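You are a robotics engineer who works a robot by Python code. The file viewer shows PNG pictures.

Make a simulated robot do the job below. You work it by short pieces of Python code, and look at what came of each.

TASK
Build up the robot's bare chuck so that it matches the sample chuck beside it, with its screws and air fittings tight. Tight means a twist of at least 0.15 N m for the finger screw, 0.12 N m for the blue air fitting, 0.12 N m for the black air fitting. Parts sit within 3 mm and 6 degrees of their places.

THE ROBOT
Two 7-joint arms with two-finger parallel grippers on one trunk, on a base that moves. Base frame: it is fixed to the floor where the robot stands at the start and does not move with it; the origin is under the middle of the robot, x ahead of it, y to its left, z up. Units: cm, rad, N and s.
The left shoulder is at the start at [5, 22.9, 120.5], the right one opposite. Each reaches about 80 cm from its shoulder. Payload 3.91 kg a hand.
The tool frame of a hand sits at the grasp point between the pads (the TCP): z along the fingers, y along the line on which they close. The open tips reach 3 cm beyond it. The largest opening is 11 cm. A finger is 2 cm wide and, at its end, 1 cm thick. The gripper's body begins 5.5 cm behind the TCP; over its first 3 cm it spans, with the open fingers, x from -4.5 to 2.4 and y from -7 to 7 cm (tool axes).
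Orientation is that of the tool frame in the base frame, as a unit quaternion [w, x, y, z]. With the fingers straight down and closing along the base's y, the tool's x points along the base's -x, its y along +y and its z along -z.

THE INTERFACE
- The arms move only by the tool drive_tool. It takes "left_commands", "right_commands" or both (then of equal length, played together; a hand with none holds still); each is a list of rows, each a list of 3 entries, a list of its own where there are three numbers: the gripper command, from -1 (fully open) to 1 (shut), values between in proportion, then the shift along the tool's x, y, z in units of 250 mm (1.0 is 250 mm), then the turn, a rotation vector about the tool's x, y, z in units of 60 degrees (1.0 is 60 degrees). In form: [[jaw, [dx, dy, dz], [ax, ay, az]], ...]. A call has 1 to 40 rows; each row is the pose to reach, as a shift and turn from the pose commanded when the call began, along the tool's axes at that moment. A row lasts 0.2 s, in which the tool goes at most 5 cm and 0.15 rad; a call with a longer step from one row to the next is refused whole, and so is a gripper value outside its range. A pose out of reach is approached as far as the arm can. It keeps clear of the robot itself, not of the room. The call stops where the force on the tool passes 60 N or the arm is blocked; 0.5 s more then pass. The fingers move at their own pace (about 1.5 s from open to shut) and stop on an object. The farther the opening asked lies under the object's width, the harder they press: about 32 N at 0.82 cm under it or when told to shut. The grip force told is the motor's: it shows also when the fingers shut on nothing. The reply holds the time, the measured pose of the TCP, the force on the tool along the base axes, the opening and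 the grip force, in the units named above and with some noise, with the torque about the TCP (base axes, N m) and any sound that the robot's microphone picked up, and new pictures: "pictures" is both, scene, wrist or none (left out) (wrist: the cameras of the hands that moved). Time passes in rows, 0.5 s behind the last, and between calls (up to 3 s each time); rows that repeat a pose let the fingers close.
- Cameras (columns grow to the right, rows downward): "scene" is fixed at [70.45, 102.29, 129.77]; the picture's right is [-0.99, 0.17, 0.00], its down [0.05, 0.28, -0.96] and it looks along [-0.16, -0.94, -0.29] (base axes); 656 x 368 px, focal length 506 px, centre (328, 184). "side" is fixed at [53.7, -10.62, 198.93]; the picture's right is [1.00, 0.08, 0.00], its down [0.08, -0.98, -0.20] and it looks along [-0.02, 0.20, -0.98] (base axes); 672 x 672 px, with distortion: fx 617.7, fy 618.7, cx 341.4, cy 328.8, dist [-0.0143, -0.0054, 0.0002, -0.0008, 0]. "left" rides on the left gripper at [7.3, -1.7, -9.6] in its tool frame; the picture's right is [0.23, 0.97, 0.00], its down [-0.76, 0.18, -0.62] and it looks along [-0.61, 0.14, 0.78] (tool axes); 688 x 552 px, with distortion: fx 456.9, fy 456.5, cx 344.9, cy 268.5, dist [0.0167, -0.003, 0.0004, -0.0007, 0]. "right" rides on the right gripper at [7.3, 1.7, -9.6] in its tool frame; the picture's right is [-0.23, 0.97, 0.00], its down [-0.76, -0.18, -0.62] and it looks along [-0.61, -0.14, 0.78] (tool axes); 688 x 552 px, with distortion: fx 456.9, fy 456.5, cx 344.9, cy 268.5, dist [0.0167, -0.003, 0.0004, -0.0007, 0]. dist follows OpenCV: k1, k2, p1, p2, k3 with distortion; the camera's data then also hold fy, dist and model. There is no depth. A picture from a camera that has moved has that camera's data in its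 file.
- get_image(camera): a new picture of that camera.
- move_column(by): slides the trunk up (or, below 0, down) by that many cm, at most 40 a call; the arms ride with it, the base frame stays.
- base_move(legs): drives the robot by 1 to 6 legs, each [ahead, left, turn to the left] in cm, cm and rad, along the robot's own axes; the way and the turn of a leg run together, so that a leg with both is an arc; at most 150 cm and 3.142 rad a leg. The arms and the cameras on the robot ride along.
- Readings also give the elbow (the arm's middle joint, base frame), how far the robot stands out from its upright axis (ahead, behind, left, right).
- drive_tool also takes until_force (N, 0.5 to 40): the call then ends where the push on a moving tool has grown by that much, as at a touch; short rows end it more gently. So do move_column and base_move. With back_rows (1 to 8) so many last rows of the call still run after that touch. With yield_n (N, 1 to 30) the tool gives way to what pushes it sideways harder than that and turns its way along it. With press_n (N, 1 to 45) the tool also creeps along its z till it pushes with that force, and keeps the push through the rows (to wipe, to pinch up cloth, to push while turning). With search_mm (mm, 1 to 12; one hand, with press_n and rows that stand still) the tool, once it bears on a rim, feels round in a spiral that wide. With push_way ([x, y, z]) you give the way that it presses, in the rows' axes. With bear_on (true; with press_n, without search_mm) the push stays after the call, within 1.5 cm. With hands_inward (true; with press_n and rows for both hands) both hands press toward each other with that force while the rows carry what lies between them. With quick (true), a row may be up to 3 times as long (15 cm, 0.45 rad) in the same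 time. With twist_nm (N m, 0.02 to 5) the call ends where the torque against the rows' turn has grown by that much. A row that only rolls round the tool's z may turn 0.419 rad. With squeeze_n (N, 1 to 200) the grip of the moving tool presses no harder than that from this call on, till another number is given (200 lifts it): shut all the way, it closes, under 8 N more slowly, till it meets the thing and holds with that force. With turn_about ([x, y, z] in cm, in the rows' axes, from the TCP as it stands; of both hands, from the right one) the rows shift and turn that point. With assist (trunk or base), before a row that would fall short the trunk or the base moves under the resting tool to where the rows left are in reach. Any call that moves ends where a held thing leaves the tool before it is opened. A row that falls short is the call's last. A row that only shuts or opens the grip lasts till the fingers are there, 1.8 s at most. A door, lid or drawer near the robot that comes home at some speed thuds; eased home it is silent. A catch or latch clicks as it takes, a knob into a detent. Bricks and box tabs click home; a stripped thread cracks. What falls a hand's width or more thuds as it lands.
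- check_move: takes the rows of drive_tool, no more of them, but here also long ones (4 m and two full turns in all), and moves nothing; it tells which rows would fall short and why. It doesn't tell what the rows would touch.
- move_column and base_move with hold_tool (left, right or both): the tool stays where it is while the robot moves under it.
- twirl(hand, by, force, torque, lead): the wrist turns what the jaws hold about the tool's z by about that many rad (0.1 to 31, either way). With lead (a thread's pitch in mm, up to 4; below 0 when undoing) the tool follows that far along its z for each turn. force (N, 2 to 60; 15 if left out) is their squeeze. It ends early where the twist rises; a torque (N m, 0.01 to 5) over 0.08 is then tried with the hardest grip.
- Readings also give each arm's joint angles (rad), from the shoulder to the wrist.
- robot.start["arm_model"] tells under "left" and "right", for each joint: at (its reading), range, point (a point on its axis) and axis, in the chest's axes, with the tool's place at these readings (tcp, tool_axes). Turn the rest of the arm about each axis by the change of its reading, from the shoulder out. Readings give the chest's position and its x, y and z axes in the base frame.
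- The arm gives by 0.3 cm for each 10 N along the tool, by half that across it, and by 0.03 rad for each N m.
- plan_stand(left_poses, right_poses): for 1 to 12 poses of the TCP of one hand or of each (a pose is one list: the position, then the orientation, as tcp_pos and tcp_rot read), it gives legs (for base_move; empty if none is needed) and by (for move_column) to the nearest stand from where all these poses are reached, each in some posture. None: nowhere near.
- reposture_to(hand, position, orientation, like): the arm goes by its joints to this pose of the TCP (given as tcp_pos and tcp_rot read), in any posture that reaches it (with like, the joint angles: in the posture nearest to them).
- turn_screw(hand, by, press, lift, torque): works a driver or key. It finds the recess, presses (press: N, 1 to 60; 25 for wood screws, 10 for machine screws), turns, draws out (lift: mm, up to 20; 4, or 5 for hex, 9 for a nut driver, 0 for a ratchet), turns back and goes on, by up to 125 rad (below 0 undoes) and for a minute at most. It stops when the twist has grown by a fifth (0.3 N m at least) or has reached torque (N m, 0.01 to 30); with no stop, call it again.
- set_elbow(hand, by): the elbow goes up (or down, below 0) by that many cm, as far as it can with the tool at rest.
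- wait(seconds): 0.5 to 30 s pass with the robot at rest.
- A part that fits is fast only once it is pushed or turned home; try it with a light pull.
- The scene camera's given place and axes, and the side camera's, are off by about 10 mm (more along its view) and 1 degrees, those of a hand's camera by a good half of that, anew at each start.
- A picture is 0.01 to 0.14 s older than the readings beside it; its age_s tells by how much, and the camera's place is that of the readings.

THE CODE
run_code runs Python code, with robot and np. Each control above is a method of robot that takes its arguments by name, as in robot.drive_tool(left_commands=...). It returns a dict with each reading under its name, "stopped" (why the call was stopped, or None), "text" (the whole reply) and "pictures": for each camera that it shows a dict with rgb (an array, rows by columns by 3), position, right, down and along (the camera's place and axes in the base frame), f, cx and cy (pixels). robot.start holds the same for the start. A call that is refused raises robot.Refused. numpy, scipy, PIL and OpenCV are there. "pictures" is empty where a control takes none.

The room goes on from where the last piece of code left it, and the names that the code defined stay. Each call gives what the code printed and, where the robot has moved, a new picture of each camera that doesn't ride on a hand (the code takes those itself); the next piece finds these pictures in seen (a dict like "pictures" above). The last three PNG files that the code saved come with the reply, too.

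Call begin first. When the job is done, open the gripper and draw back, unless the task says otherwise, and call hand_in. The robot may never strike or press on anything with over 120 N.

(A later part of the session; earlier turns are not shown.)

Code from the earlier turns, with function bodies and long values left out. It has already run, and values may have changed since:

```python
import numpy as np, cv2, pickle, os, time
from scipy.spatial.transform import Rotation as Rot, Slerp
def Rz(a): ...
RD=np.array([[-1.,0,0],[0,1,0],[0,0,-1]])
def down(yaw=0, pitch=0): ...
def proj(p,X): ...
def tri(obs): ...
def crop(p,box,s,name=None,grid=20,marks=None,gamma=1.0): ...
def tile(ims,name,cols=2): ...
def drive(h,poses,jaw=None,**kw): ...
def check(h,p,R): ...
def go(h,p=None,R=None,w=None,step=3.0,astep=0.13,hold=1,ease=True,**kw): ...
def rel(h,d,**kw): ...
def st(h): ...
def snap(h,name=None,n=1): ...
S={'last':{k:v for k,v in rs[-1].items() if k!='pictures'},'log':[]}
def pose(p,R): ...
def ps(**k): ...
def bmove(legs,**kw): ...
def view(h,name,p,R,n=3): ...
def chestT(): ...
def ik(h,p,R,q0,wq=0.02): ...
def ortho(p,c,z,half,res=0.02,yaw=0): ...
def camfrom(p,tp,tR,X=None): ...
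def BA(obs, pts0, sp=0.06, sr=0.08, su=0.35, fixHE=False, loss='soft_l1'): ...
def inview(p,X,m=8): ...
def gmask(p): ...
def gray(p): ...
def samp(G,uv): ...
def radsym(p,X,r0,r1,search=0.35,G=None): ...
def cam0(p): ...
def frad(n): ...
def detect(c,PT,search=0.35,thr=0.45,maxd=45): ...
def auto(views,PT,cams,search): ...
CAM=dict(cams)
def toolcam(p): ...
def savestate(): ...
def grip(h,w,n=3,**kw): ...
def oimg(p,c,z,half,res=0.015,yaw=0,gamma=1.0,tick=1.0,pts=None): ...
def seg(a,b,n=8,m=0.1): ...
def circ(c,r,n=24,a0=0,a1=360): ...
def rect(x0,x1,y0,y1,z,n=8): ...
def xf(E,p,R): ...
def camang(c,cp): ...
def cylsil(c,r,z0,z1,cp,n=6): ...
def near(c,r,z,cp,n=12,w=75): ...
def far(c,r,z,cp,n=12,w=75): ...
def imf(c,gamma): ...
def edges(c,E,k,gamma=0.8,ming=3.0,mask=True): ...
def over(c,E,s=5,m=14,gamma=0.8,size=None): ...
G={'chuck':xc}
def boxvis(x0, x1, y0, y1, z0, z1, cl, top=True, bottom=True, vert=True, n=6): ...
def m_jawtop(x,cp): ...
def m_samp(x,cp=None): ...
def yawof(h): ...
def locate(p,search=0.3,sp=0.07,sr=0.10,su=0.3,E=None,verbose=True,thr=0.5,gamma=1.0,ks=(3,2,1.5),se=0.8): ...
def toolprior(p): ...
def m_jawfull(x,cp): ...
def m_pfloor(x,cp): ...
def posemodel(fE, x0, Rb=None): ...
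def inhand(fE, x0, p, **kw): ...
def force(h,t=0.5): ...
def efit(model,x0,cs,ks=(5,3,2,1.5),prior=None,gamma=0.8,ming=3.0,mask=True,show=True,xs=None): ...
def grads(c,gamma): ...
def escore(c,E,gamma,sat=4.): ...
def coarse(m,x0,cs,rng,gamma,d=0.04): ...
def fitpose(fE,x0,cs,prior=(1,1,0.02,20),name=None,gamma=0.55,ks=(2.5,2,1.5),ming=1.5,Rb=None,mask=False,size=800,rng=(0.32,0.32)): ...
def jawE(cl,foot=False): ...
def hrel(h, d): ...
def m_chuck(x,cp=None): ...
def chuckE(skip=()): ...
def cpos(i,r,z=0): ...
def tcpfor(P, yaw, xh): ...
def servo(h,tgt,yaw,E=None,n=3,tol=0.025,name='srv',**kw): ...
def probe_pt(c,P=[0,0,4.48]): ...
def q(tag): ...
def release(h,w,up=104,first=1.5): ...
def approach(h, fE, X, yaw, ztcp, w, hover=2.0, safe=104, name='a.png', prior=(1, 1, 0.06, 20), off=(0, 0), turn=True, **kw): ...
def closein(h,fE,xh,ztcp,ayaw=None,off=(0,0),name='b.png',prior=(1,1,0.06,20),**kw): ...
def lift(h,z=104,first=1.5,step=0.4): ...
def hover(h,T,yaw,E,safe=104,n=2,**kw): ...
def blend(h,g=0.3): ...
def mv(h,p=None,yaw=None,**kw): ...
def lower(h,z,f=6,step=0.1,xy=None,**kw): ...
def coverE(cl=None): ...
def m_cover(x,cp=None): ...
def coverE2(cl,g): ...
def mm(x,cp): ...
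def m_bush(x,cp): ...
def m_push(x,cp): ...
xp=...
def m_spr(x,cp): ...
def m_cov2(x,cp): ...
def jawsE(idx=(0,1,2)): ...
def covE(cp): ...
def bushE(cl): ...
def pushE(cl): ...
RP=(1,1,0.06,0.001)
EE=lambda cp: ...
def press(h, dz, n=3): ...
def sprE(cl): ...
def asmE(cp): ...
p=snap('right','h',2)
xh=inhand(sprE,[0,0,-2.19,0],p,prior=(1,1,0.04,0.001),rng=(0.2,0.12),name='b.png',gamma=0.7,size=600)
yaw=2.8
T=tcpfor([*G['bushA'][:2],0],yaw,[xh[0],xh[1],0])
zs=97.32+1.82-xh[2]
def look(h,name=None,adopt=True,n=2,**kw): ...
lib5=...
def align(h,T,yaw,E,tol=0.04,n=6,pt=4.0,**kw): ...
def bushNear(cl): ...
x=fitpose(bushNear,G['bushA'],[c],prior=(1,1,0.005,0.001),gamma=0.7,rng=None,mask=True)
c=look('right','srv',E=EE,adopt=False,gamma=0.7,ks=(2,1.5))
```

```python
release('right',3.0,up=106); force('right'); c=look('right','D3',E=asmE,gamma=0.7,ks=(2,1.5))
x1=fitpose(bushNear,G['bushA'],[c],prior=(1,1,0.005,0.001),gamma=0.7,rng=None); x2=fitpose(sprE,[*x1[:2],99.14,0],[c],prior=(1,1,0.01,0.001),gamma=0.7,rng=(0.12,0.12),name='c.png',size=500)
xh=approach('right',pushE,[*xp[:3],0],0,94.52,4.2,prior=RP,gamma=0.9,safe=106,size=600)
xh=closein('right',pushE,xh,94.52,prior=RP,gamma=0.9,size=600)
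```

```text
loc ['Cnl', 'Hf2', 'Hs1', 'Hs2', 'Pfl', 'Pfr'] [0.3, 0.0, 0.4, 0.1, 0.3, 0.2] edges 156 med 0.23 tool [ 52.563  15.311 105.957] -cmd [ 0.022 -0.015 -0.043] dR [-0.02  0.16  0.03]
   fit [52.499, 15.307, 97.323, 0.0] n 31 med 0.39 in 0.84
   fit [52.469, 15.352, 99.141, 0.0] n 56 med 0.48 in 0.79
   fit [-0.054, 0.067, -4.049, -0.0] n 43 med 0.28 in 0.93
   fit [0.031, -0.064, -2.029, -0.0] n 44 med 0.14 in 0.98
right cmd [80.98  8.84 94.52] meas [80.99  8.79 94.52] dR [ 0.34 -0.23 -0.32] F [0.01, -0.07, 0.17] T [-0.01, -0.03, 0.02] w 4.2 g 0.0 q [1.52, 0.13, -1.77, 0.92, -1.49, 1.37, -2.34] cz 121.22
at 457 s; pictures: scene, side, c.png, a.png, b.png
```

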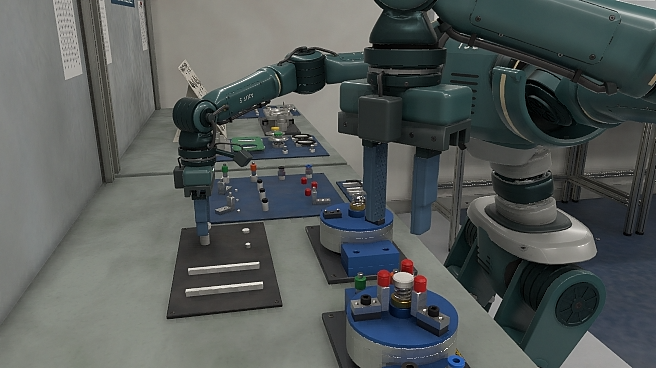

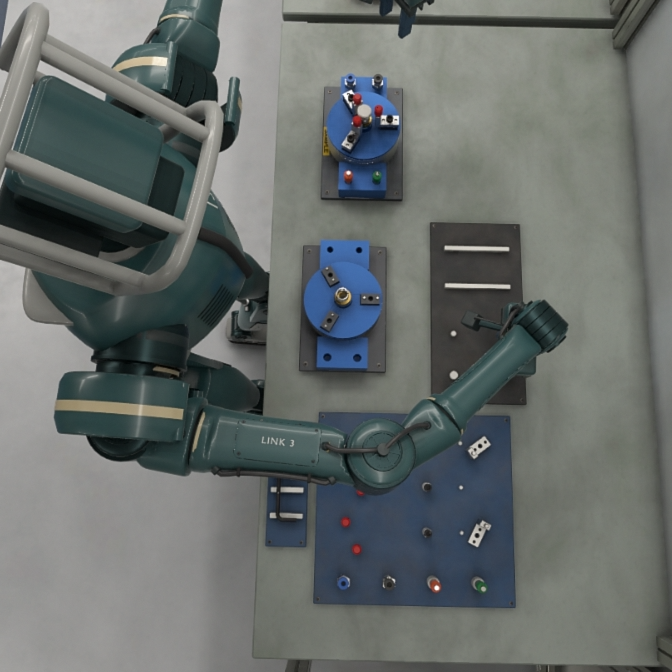

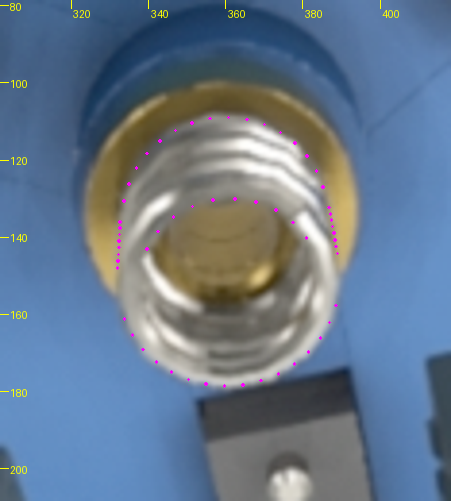

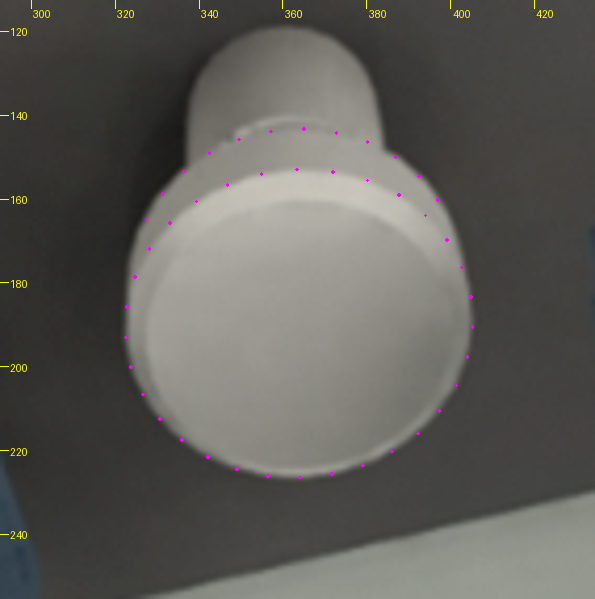

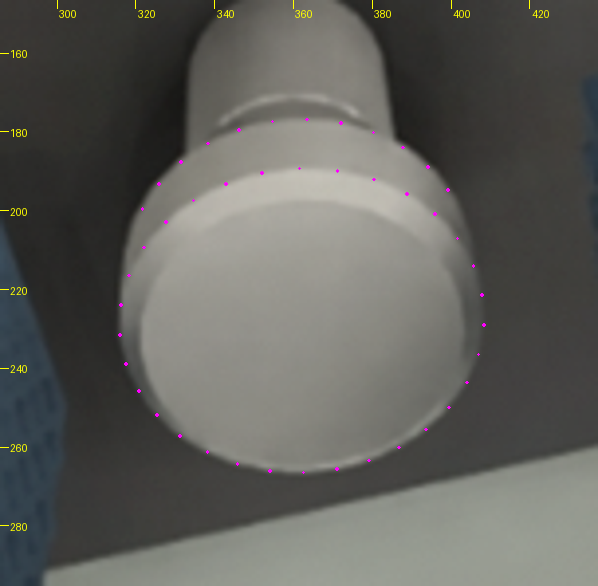

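```python
G['bushA'][:2]=(x1[:2]+x[:2])/2
grip('right',0,5,squeeze_n=25); st('right'); lift('right',107,first=2.6); force('right'); st('right')
p=snap('right','PH',3); xh=inhand(pushE,[0,0,-2.02,0],p,prior=(1,1,0.04,0.001),rng=(0.12,0.12),gamma=0.9)
tc=toolcam(p); crop(p,(290,120,440,290),6,'a.png',gamma=0.7,marks=proj(tc,xf(np.vstack([circ((0,0,-3.95),0.5,16),circ((0,0,0),1.31,24)]),RD@xh[:3],RD)[:,:3]))
```

```text
right cmd [80.98  8.84 94.52] meas [81.01  8.78 94.53] dR [-0.   -0.23 -0.32] F [0.22, 0.04, 0.05] T [-0.01, 0.0, 0.0] w 2.43 g 23.5 q [1.52, 0.12, -1.77, 0.92, -1.49, 1.37, -2.34] cz 121.22
right cmd [ 80.97   8.81 107.05] meas [ 80.94   8.74 107.14] dR [-0.   -0.16 -0.22] F [0.01, 0.19, -0.29] T [0.0, 0.0, 0.0] w 2.43 g 23.8 q [1.74, 0.14, -1.72, 0.95, -1.36, 1.57, -2.34] cz 120.82
   fit [0.015, 0.002, -2.047, -0.0] n 44 med 0.36 in 0.77
at 464 s; pictures: scene, side, a.png
```

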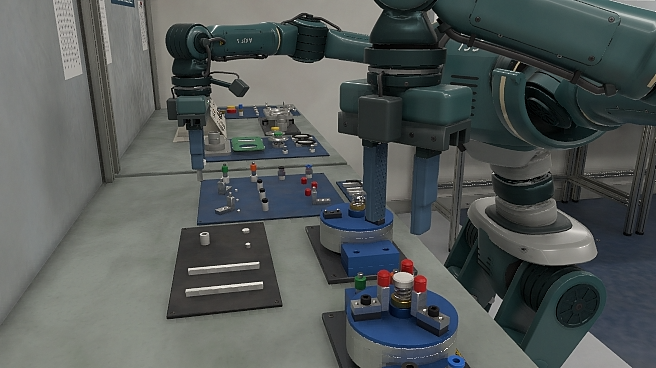

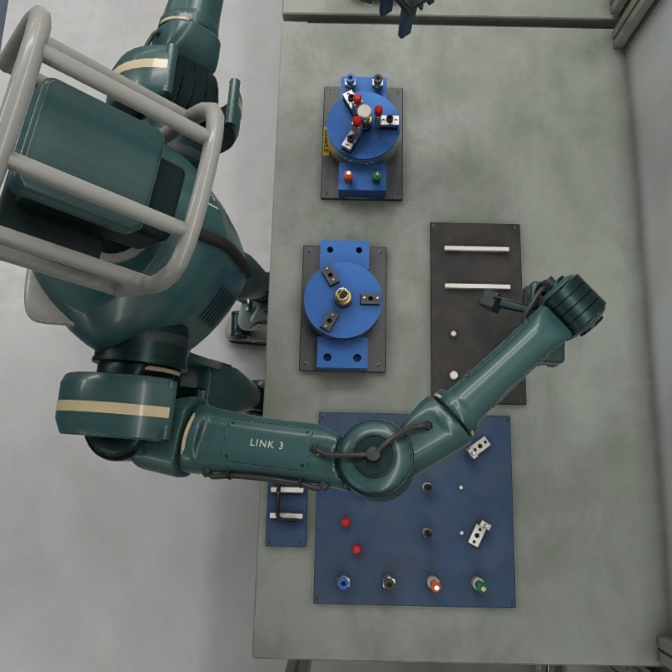

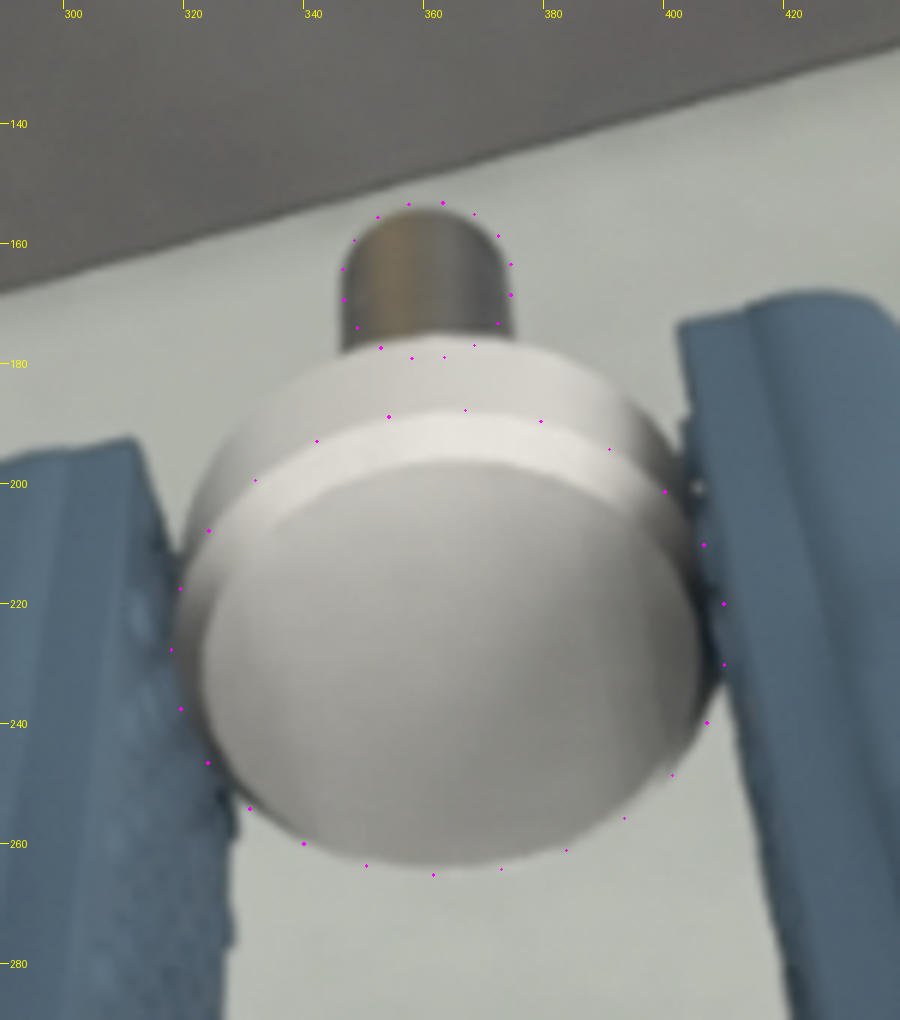

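```python
yaw=2.8; T=tcpfor([*G['bushA'][:2],0],yaw,[xh[0],xh[1],0]); T[2]=105.6
mv('right',[T[0],T[1],108],yaw,hold=0); mv('right',T,yaw,step=1); force('right')
c,e=align('right',T,yaw,asmE,tol=0.08,pt=6)
x1=fitpose(bushNear,G['bushA'],[c],prior=(1,1,0.005,0.001),gamma=0.7,rng=None,name='b.png',size=600)
T[:2]+=x1[:2]-G['bushA'][:2]; T[2]=103.9
r=lower('right',103.9,f=2.5,xy=T[:2],step=0.15)
if not r['stopped']:
    c,e=align('right',T,yaw,asmE,tol=0.04,pt=6)
    r=lower('right',101.75,f=3,step=0.09)
c=look('right','srv',E=EE,adopt=False,gamma=0.7,ks=(2,1.5)); crop(c,(250,100,480,300),4,'a.png',gamma=0.7)
```

```text
align [-0.14  -0.043 -0.038] [ 0.09 -0.22  0.02] 6
   align [ 0.026 -0.024  0.075] [ 0.07 -0.18  0.03] 6
   fit [52.512, 15.314, 97.323, 0.0] n 31 med 0.39 in 0.97
   lower: meas [ 52.45  15.33 103.92] F [-0.5, 0.9, -0.5] [ 0.17 -0.17  0.13] T [-0.02, 0.01, 0.01] w 2.43
   align [0.049 0.071 0.011] [ 0.09 -0.18  0.03] 6
   align [ 0.079 -0.034 -0.06 ] [0.14 0.27 0.02] 6
   align [-0.01  -0.018 -0.026] [0.13 0.26 0.02] 6
  STOP: stopped in row 25 (right hand): the force on the tool changed by as much as was asked; the commanded pose now lies on the row's line, as far along as the tool got
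   lower: meas [ 52.6   15.4  101.83] F [0.5, 0.2, 0.1] [ 0.09 -0.23  0.46] T [0.01, 0.0, -0.02] w 2.43
   loc ['Cnl', 'Hf2', 'Hs1', 'Hs2', 'Pfl', 'Pfr'] [0.1, 0.3, 0.1, 0.2, 2.3, 1.9] edges 98 med 0.36 tool [ 52.628  15.369 101.878] -cmd [0.104 0.048 0.048] dR [ 0.1   0.15 -0.  ]
at 482 s; pictures: scene, side, b.png, a.png
```

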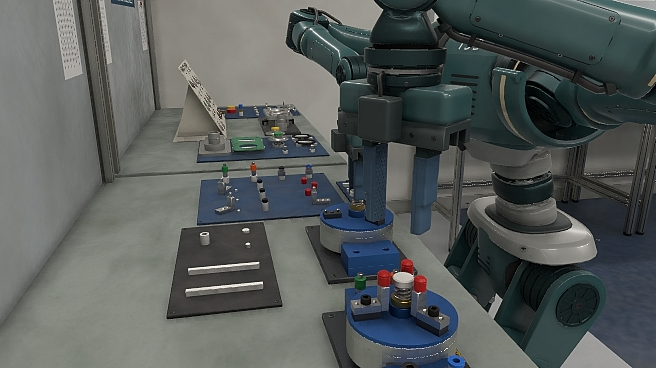

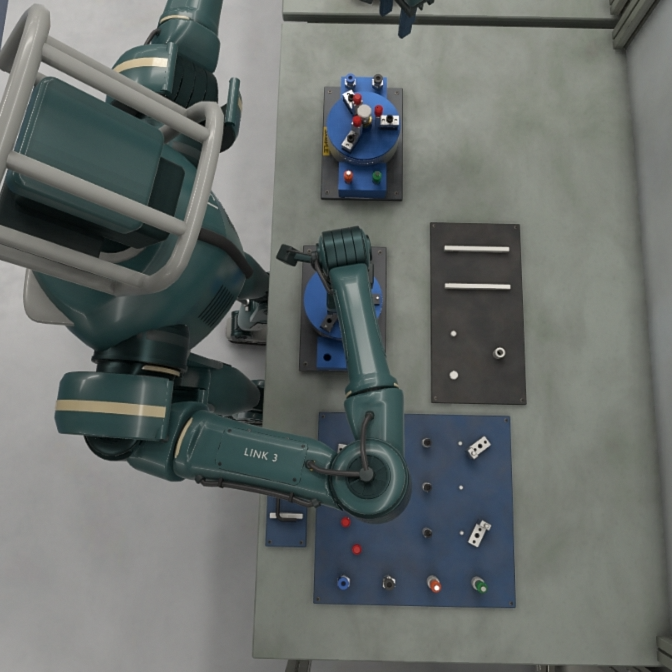

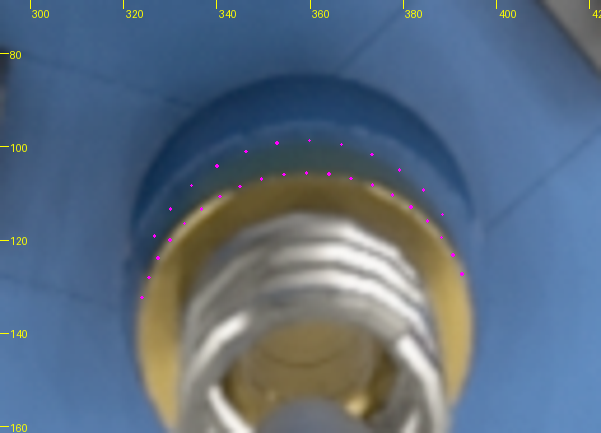

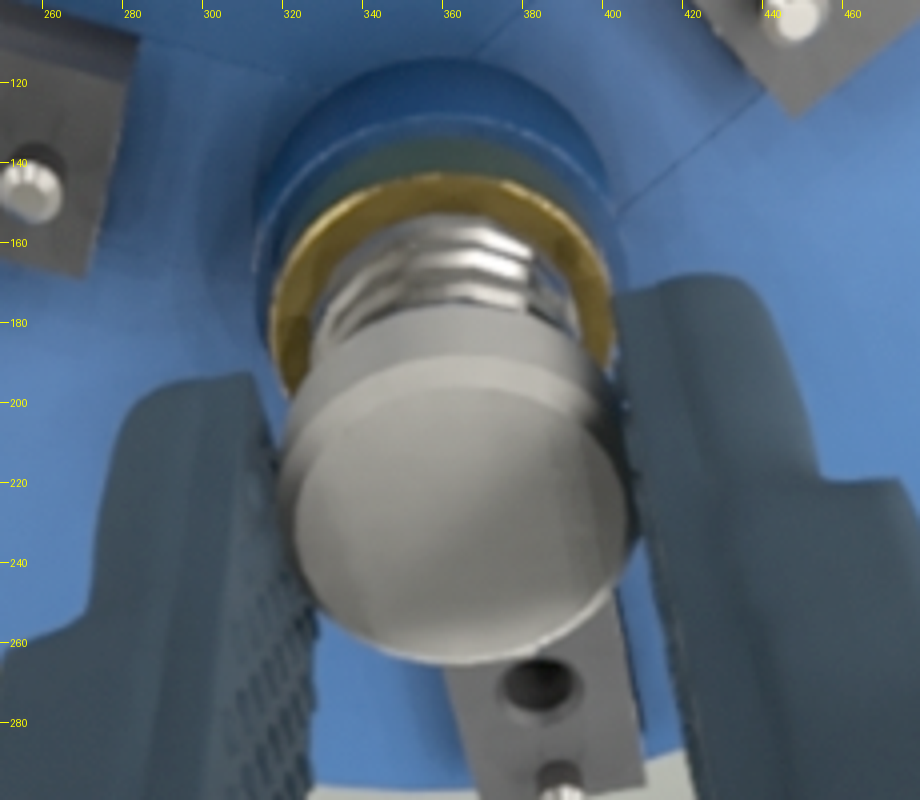

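```python
S['right']['p']=c['tool'][0].copy()
release('right',3.4,up=107,first=1.8); force('right'); c=look('right','D4',E=asmE,gamma=0.7,ks=(2,1.5))
G['pushA']=fitpose(pushE,[52.6,15.37,99.85,0],[c],prior=(1,1,0.03,0.001),gamma=0.8,rng=(0.16,0.16),name='c.png',size=500)
mv('right',[54,-9,107],-3,w=5,squeeze_n=200); mv('right',[54,-9.8,99],-3); force('right'); c=look('right','F0a')
tile([oimg(CAM[v],cc,89.55,3.2,0.012,gamma=0.8) for v,cc in(('F0a',(54.6,-10)),('V2',(54.6,-10)),('T1',(78,-7.5)),('B2',(78,-7.5)),('T0',(78.5,-22.3)),('T1',(78.5,-22.3)))],'a.png',3)
tile([crop(CAM['X2'],(345,15,465,125),7,gamma=0.7),crop(CAM['X5'],(420,50,530,150),8,gamma=0.7)],'b.png')
```

```text
loc ['Cnl', 'Hf2', 'Hs1', 'Hs2', 'Pfl', 'Pfr', 'Tnl'] [0.0, 0.1, 0.3, 0.1, 0.6, 0.3, 0.8] edges 146 med 0.32 tool [ 52.639  15.33  107.046] -cmd [ 0.011 -0.04   0.046] dR [ 0.05 -0.19 -0.01]
   fit [52.607, 15.375, 99.847, 0.0] n 44 med 0.15 in 0.86
   loc []   tool [53.932 -9.803 99.061] -cmd [-0.035 -0.015  0.049] dR [-0.08 -0.03  0.05]
at 492 s; pictures: scene, side, c.png, a.png, b.png
```

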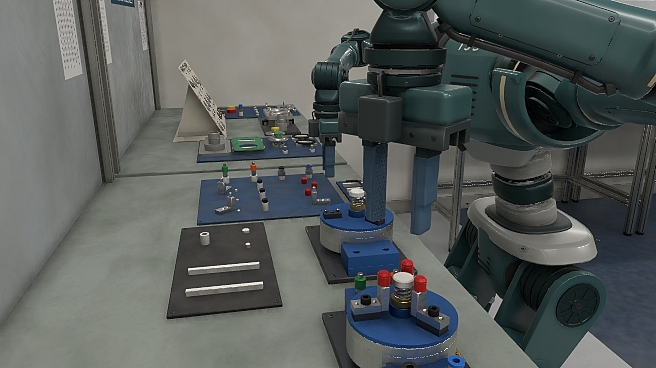

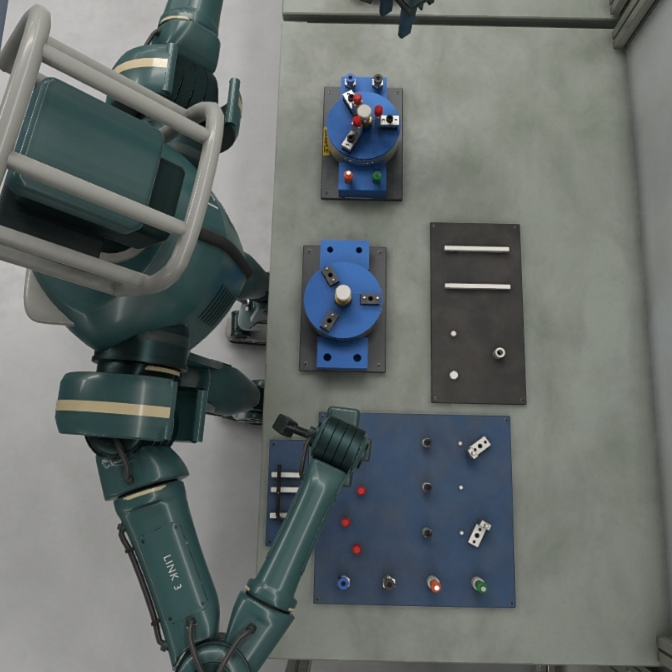

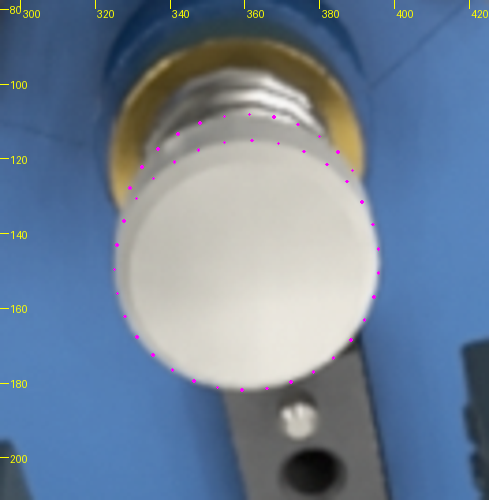

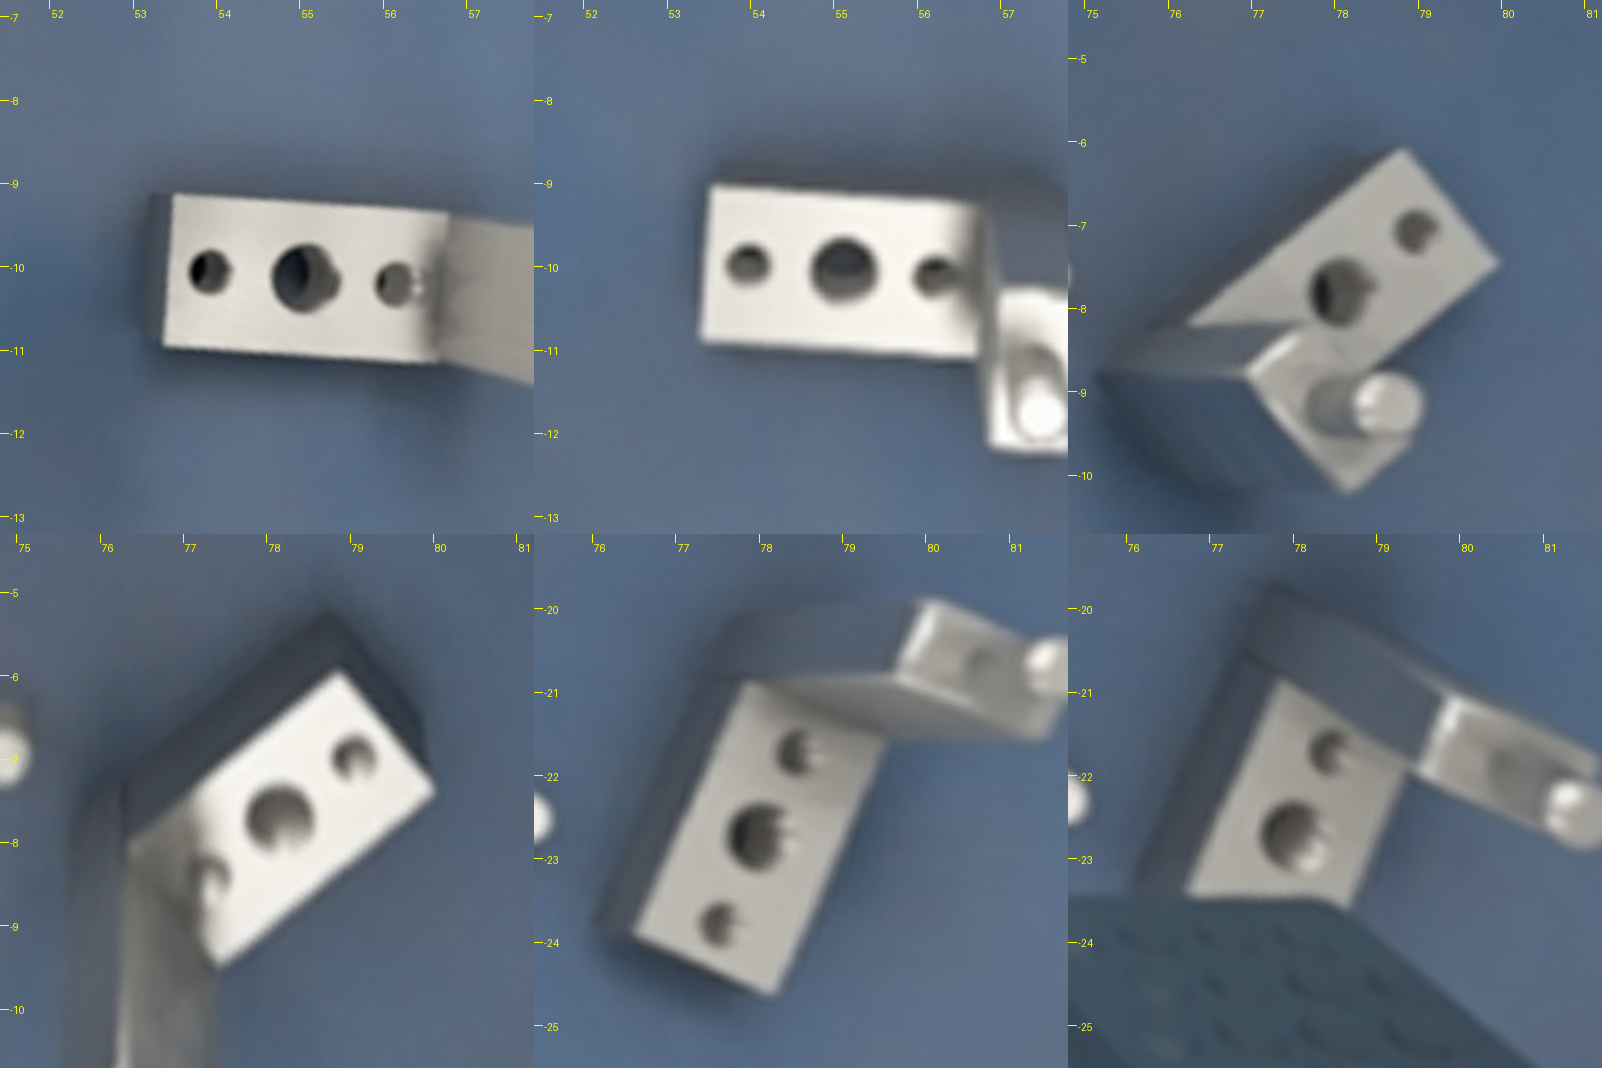

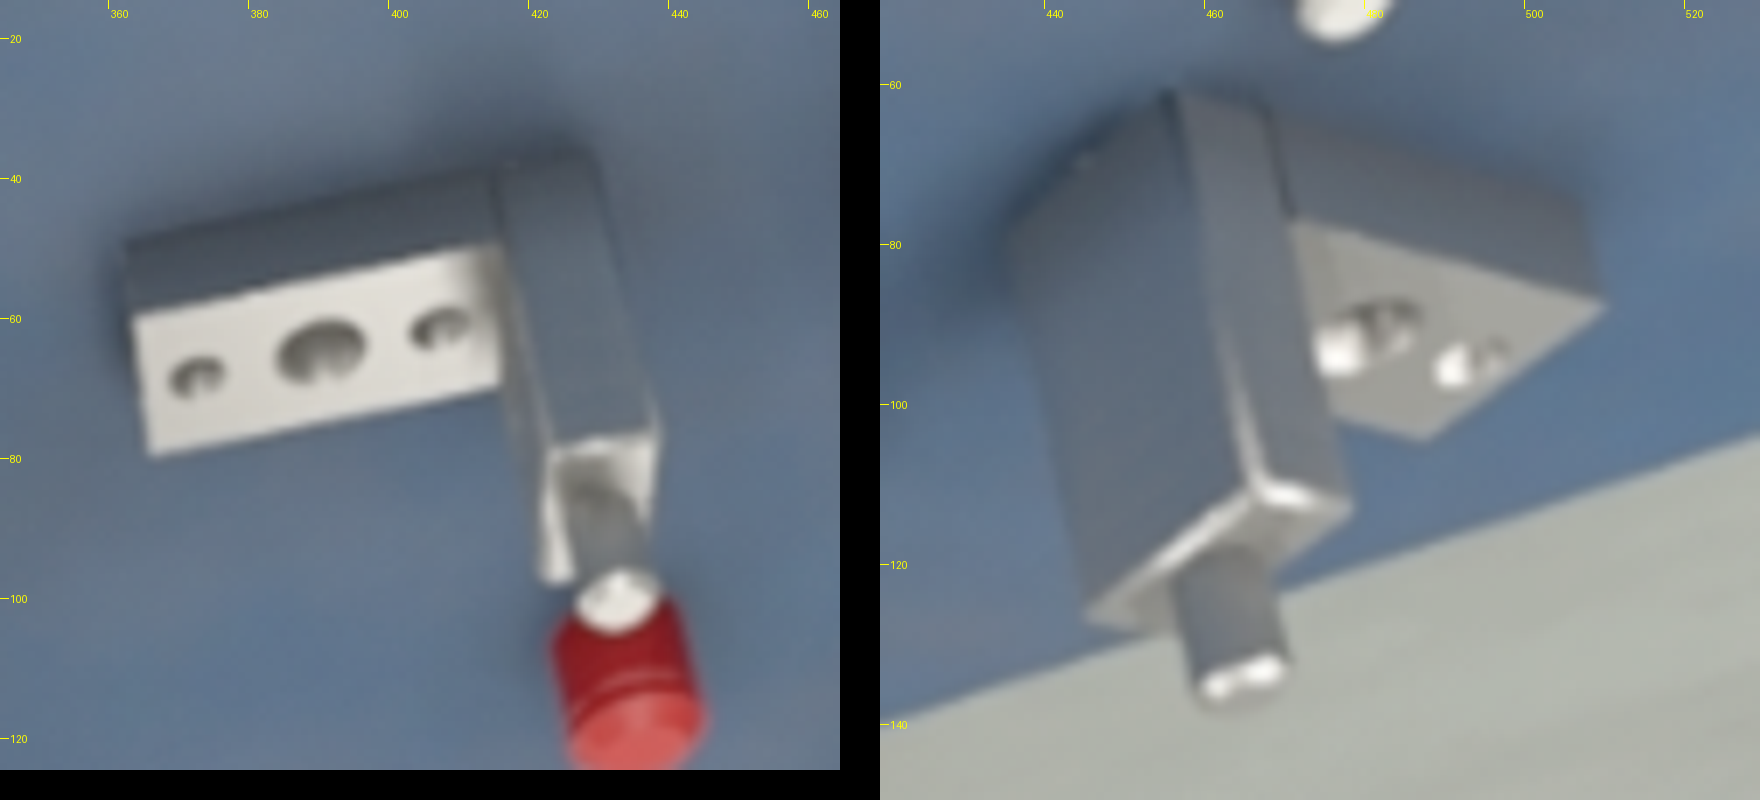

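```python
def m_fing(x,cp):
    cx,cy,z,a,l1,l0,w,rh,d,rp=x
    E=np.vstack([seg((l1,-w/2,0),(l1,w/2,0)),seg((-l0,-w/2,0),(l1,-w/2,0),10),seg((-l0,w/2,0),(l1,w/2,0),10),circ((0,0,0),rh,14),circ((d,0,0),rp,10),circ((-d,0,0),rp,10)])
    return xf(E,(cx,cy,z),Rz(a))
FI=[]
for x0,vs in(([55.08,-10.1,89.55,176.5],['F0a','V2','T2','T7','X2','T3']),([78.13,-7.75,89.55,39.5],['T1','B2','R1']),([77.98,-22.73,89.55,246],['T0','R1','T3','X5'])):
    FI.append(efit(m_fing,[*x0,1.63,1.6,1.82,0.41,1.13,0.26],[CAM[v] for v in vs],prior=[1,1,1,10,.1,0.01,.1,.1,.1,.1],gamma=1.0,ks=(3,2,1.5)))
def m_post(x,cp):
    cx,cy,z,a=FI[0][:4]; x0,x1,h,xp,hp,rp,zb=x
    E=np.vstack([rect(x0,x1,-.9,.9,h,4),circ((xp,0,hp),rp,12),seg((-1.5,-.9,zb),(1.6,-.9,zb))])
    return xf(E,(cx,cy,z),Rz(a))
xq=efit(m_post,[-2.6,-1.65,2.15,-2.12,3.05,0.36,-0.95],[CAM[v] for v in('V2','T2','X2','T3','F0a','T7')],gamma=1.0,ks=(5,3,2,1.5))
tile([over(CAM[v],np.vstack([m_post(xq,None),m_fing(FI[0],None)]),size=580) for v in('V2','T2','X2','T3','F0a','T7')],'a.png',3)
def m_pin(x,cp):
    d,r,h=x
    return np.vstack([xf(np.vstack([cylsil((s*d,0),r,0.05,h-0.15,Rz(-j[3])@(cp-j[:3]),3)]),j[:3],Rz(j[3])) for j in G['jaws'] for s in(-1,1)])
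print(tri([(CAM['J0d'],(356.6,211)),(CAM['X2'],(493,71)),(CAM['V2'],(427,163))]),tri([(CAM['J0d'],(373.6,276.5)),(CAM['X2'],(531.5,60.5)),(CAM['V2'],(461.5,158.5))]))
```

```text
fit [55.086, -10.138, 89.405, 176.268, 1.649, 1.6, 1.842, 0.406, 1.122, 0.252] n 361 med 0.28 in 0.81
   fit [78.173, -7.784, 89.46, 39.327, 1.644, 1.6, 1.837, 0.39, 1.115, 0.249] n 165 med 0.19 in 0.79
   fit [78.077, -22.759, 89.418, 246.094, 1.66, 1.6, 1.843, 0.384, 1.125, 0.249] n 235 med 0.36 in 0.67
   fit [-2.628, -1.712, 2.278, -2.128, 3.291, 0.317, -0.929] n 200 med 0.46 in 0.68
(array([ 61.222, -10.478,  91.525]), [[-1.5, -3.1], [1.3, 1.1], [0.2, -1.2]]) (array([ 63.395, -10.079,  91.69 ]), [[-0.5, -1.3], [1.0, 0.5], [-0.4, -0.5]])
at 492 s; pictures: a.png
```

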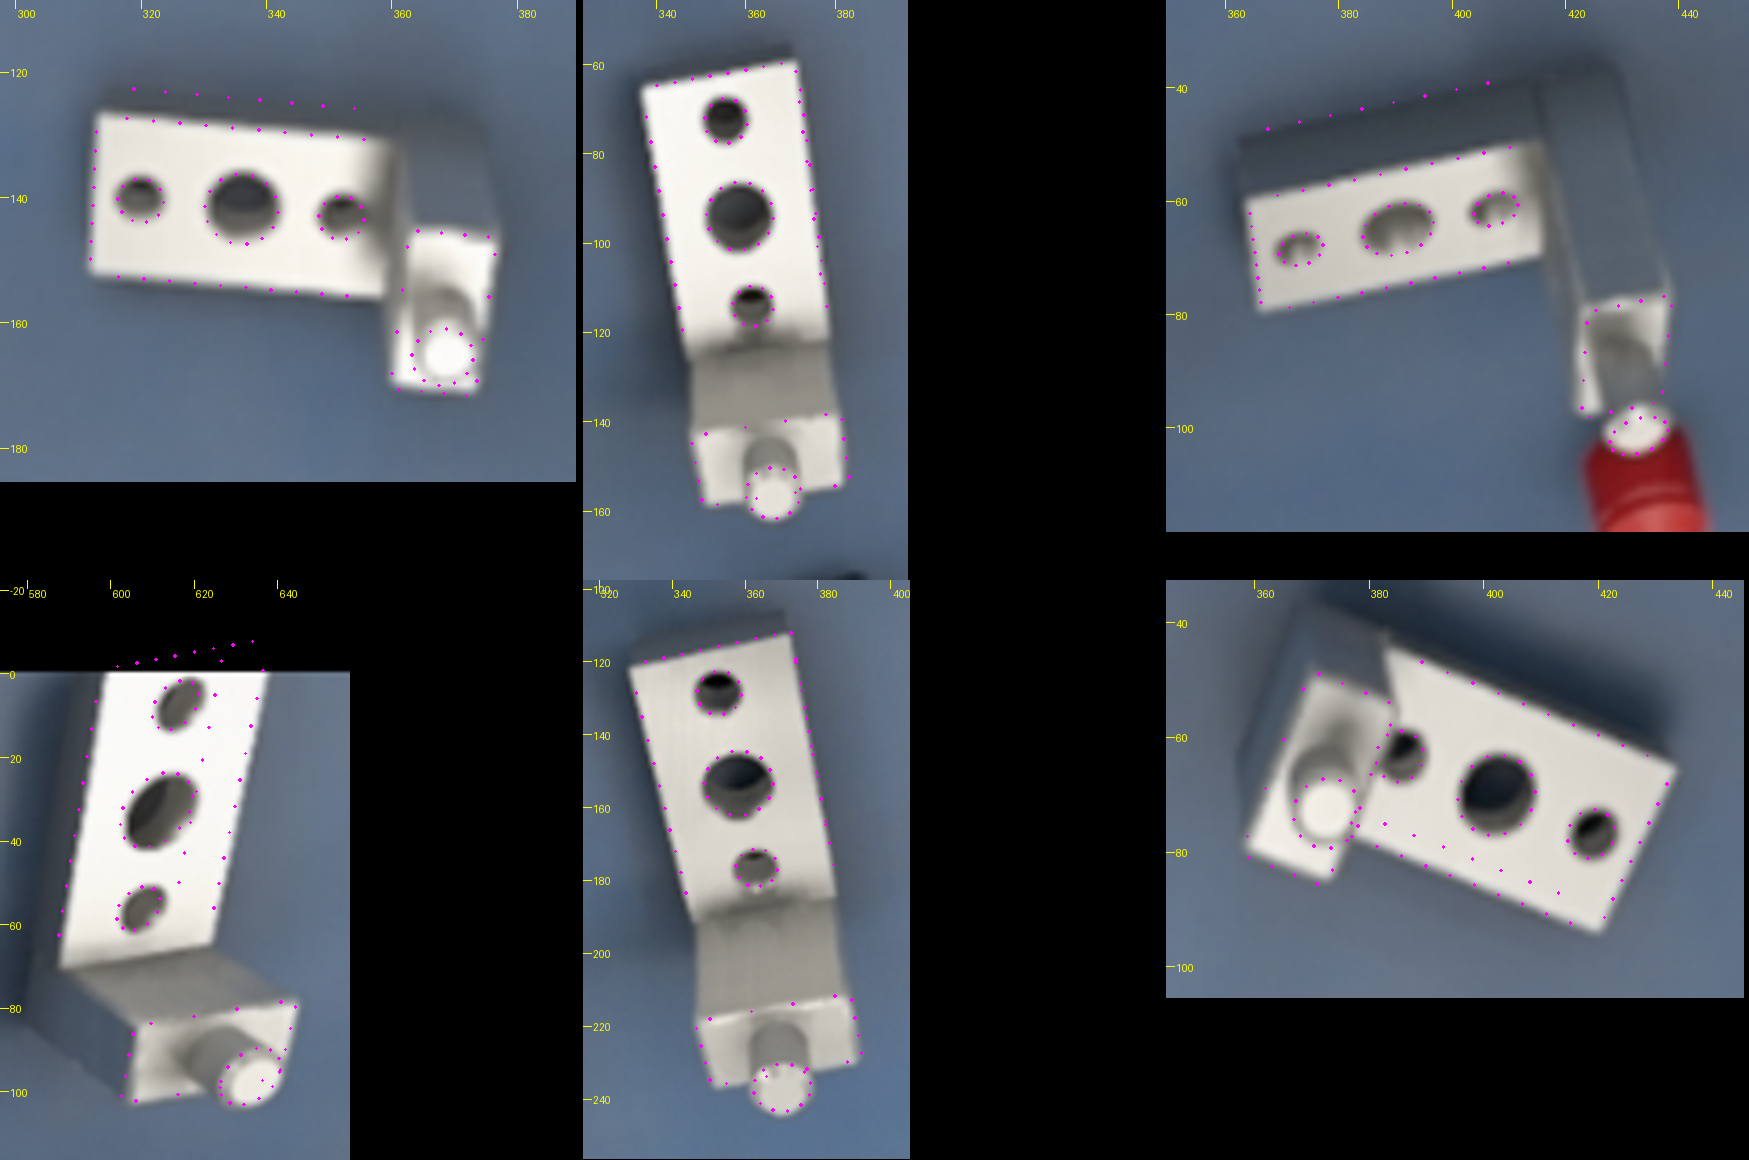

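```python
lib5+=r'''
def fingE(cl):
    return np.vstack([seg((1.64,-.91,0),(1.64,.91,0),10),seg((-1.5,-.91,0),(1.64,-.91,0),8),seg((-1.5,.91,0),(1.64,.91,0),8),circ((0,0,0),0.405,18),circ((1.125,0,0),0.255,12),circ((-1.125,0,0),0.255,12)])
'''
open('lib5.py','w').write(lib5); exec(lib5); G['FI']=FI; savestate()
off=(-0.7,0)
xh=approach('right',fingE,[*FI[0][:2],89.43,176.3],-3.7,91.75,3.2,off=off,gamma=1.0,safe=99,hover=2.5,size=700)
xh=closein('right',fingE,xh,91.75,ayaw=180,off=off,gamma=1.0,size=700)
```

```text
fit [-0.686, -0.006, -4.821, 179.619] n 68 med 0.42 in 0.82
   fit [-0.714, 0.103, -2.301, 180.421] n 68 med 0.27 in 0.62
right cmd [ 55.79 -10.16  91.75] meas [ 55.75 -10.18  91.75] dR [-0.23 -0.11 -0.1 ] F [-0.18, -0.08, -0.47] T [-0.01, 0.0, 0.03] w 3.16 g 0.1 q [1.55, 1.11, -1.96, 2.26, -1.84, 1.27, -1.88] cz 121.13
at 498 s; pictures: scene, side, a.png, b.png
```

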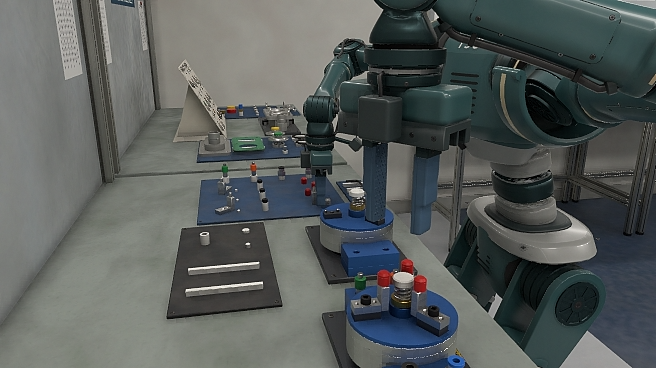

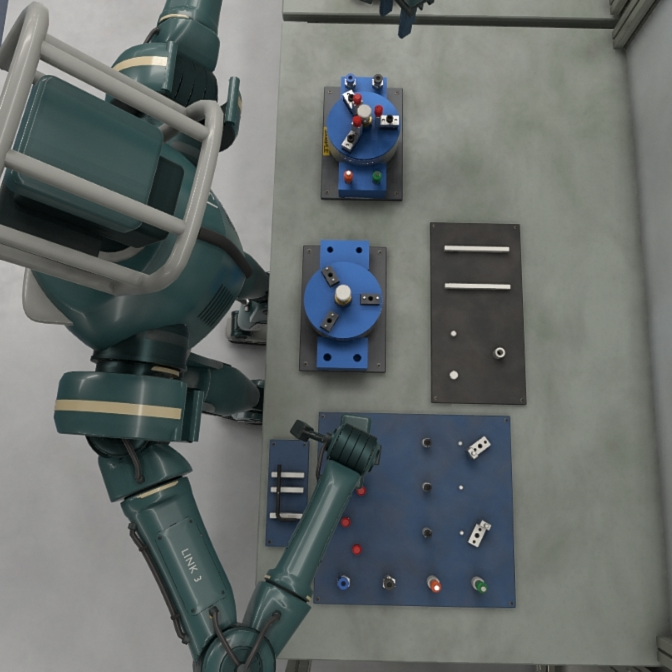

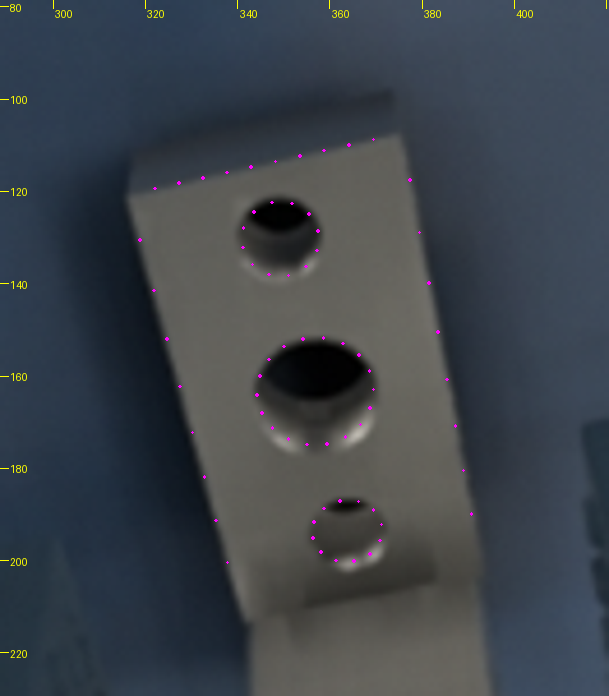

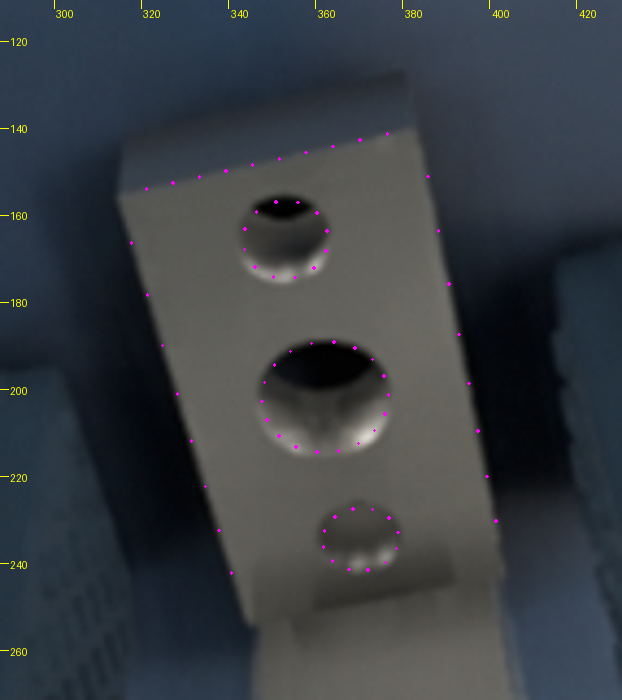

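```python
lib5+=r'''
def fingE(cl):
    return np.vstack([seg((1.64,-.91,0),(1.64,.91,0),14),seg((-1.5,-.91,0),(1.64,-.91,0),8),seg((-1.5,.91,0),(1.64,.91,0),8),circ((0,0,0),0.43,18),circ((1.125,0,0),0.285,12),circ((-1.125,0,0),0.285,12)])
def jawEnd(cl): return np.vstack([seg((1.6,-.9,0),(1.6,.9,0),14),seg((0.6,-.9,0),(1.6,-.9,0),6),seg((0.6,.9,0),(1.6,.9,0),6),seg((1.6,-.9,-0.9),(1.6,.9,-0.9),6,0.2)])
'''
open('lib5.py','w').write(lib5); exec(lib5)
G['jaws']=np.array([fitpose(jawE,j,[CAM[v] for v in('D2','D3','D4')],prior=(1,1,0.01,20),rng=(0.1,0.1),mask=True) for j in G['jaws']])
mv('right',hrel('right',[0,xh[1],0])+[0,0,0.03],step=0.2)
grip('right',0,4); lift('right',105); force('right'); st('right')
p=snap('right','h',3); xh=inhand(fingE,[xh[0],0,xh[2],180],p,prior=(1,1,0.04,0.5),rng=(0.12,0.12),name='b.png',gamma=0.8,size=600)
j=2; J=G['jaws'][j]; yaw=J[3]-180; T=tcpfor([J[0],J[1],0],yaw,[xh[0],xh[1],0]); zs=96.14+0.9-xh[2]; T[2]=zs+0.6+1.5
EF=lambda cp: np.vstack([jawsE((0,1)),covE(cp)])
mv('right',[T[0],T[1],105],yaw,hold=0); mv('right',T,yaw,step=1); force('right')
c,e=align('right',T,yaw,EF,tol=0.1,pt=3.2)
crop(c,(150,0,600,400),2.6,'a.png',gamma=0.7,marks=proj(c,jawsE()[:,:3]))
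```

```text
fit [57.228, 15.609, 96.153, 2.571] n 164 med 0.24 in 0.62
   fit [50.091, 19.266, 96.162, 122.77] n 144 med 0.29 in 0.69
   fit [50.535, 11.286, 96.134, 243.339] n 139 med 0.32 in 0.63
right cmd [ 55.79 -10.04 104.98] meas [ 55.77 -10.02 104.93] dR [-0.16 -0.07 -0.07] F [0.12, -0.27, 0.01] T [0.02, 0.01, 0.0] w 1.73 g 32.0 q [1.84, 1.16, -1.76, 2.32, -1.46, 1.54, -1.92] cz 121.3
   fit [-0.706, 0.017, -2.311, 180.078] n 70 med 0.3 in 0.74
   align [-0.121  0.015 -0.03 ] [ 0.13  0.08 -0.05] 5
   align [ 0.069 -0.013 -0.007] [ 0.14  0.13 -0.04] 4
at 512 s; pictures: scene, side, b.png, a.png
```

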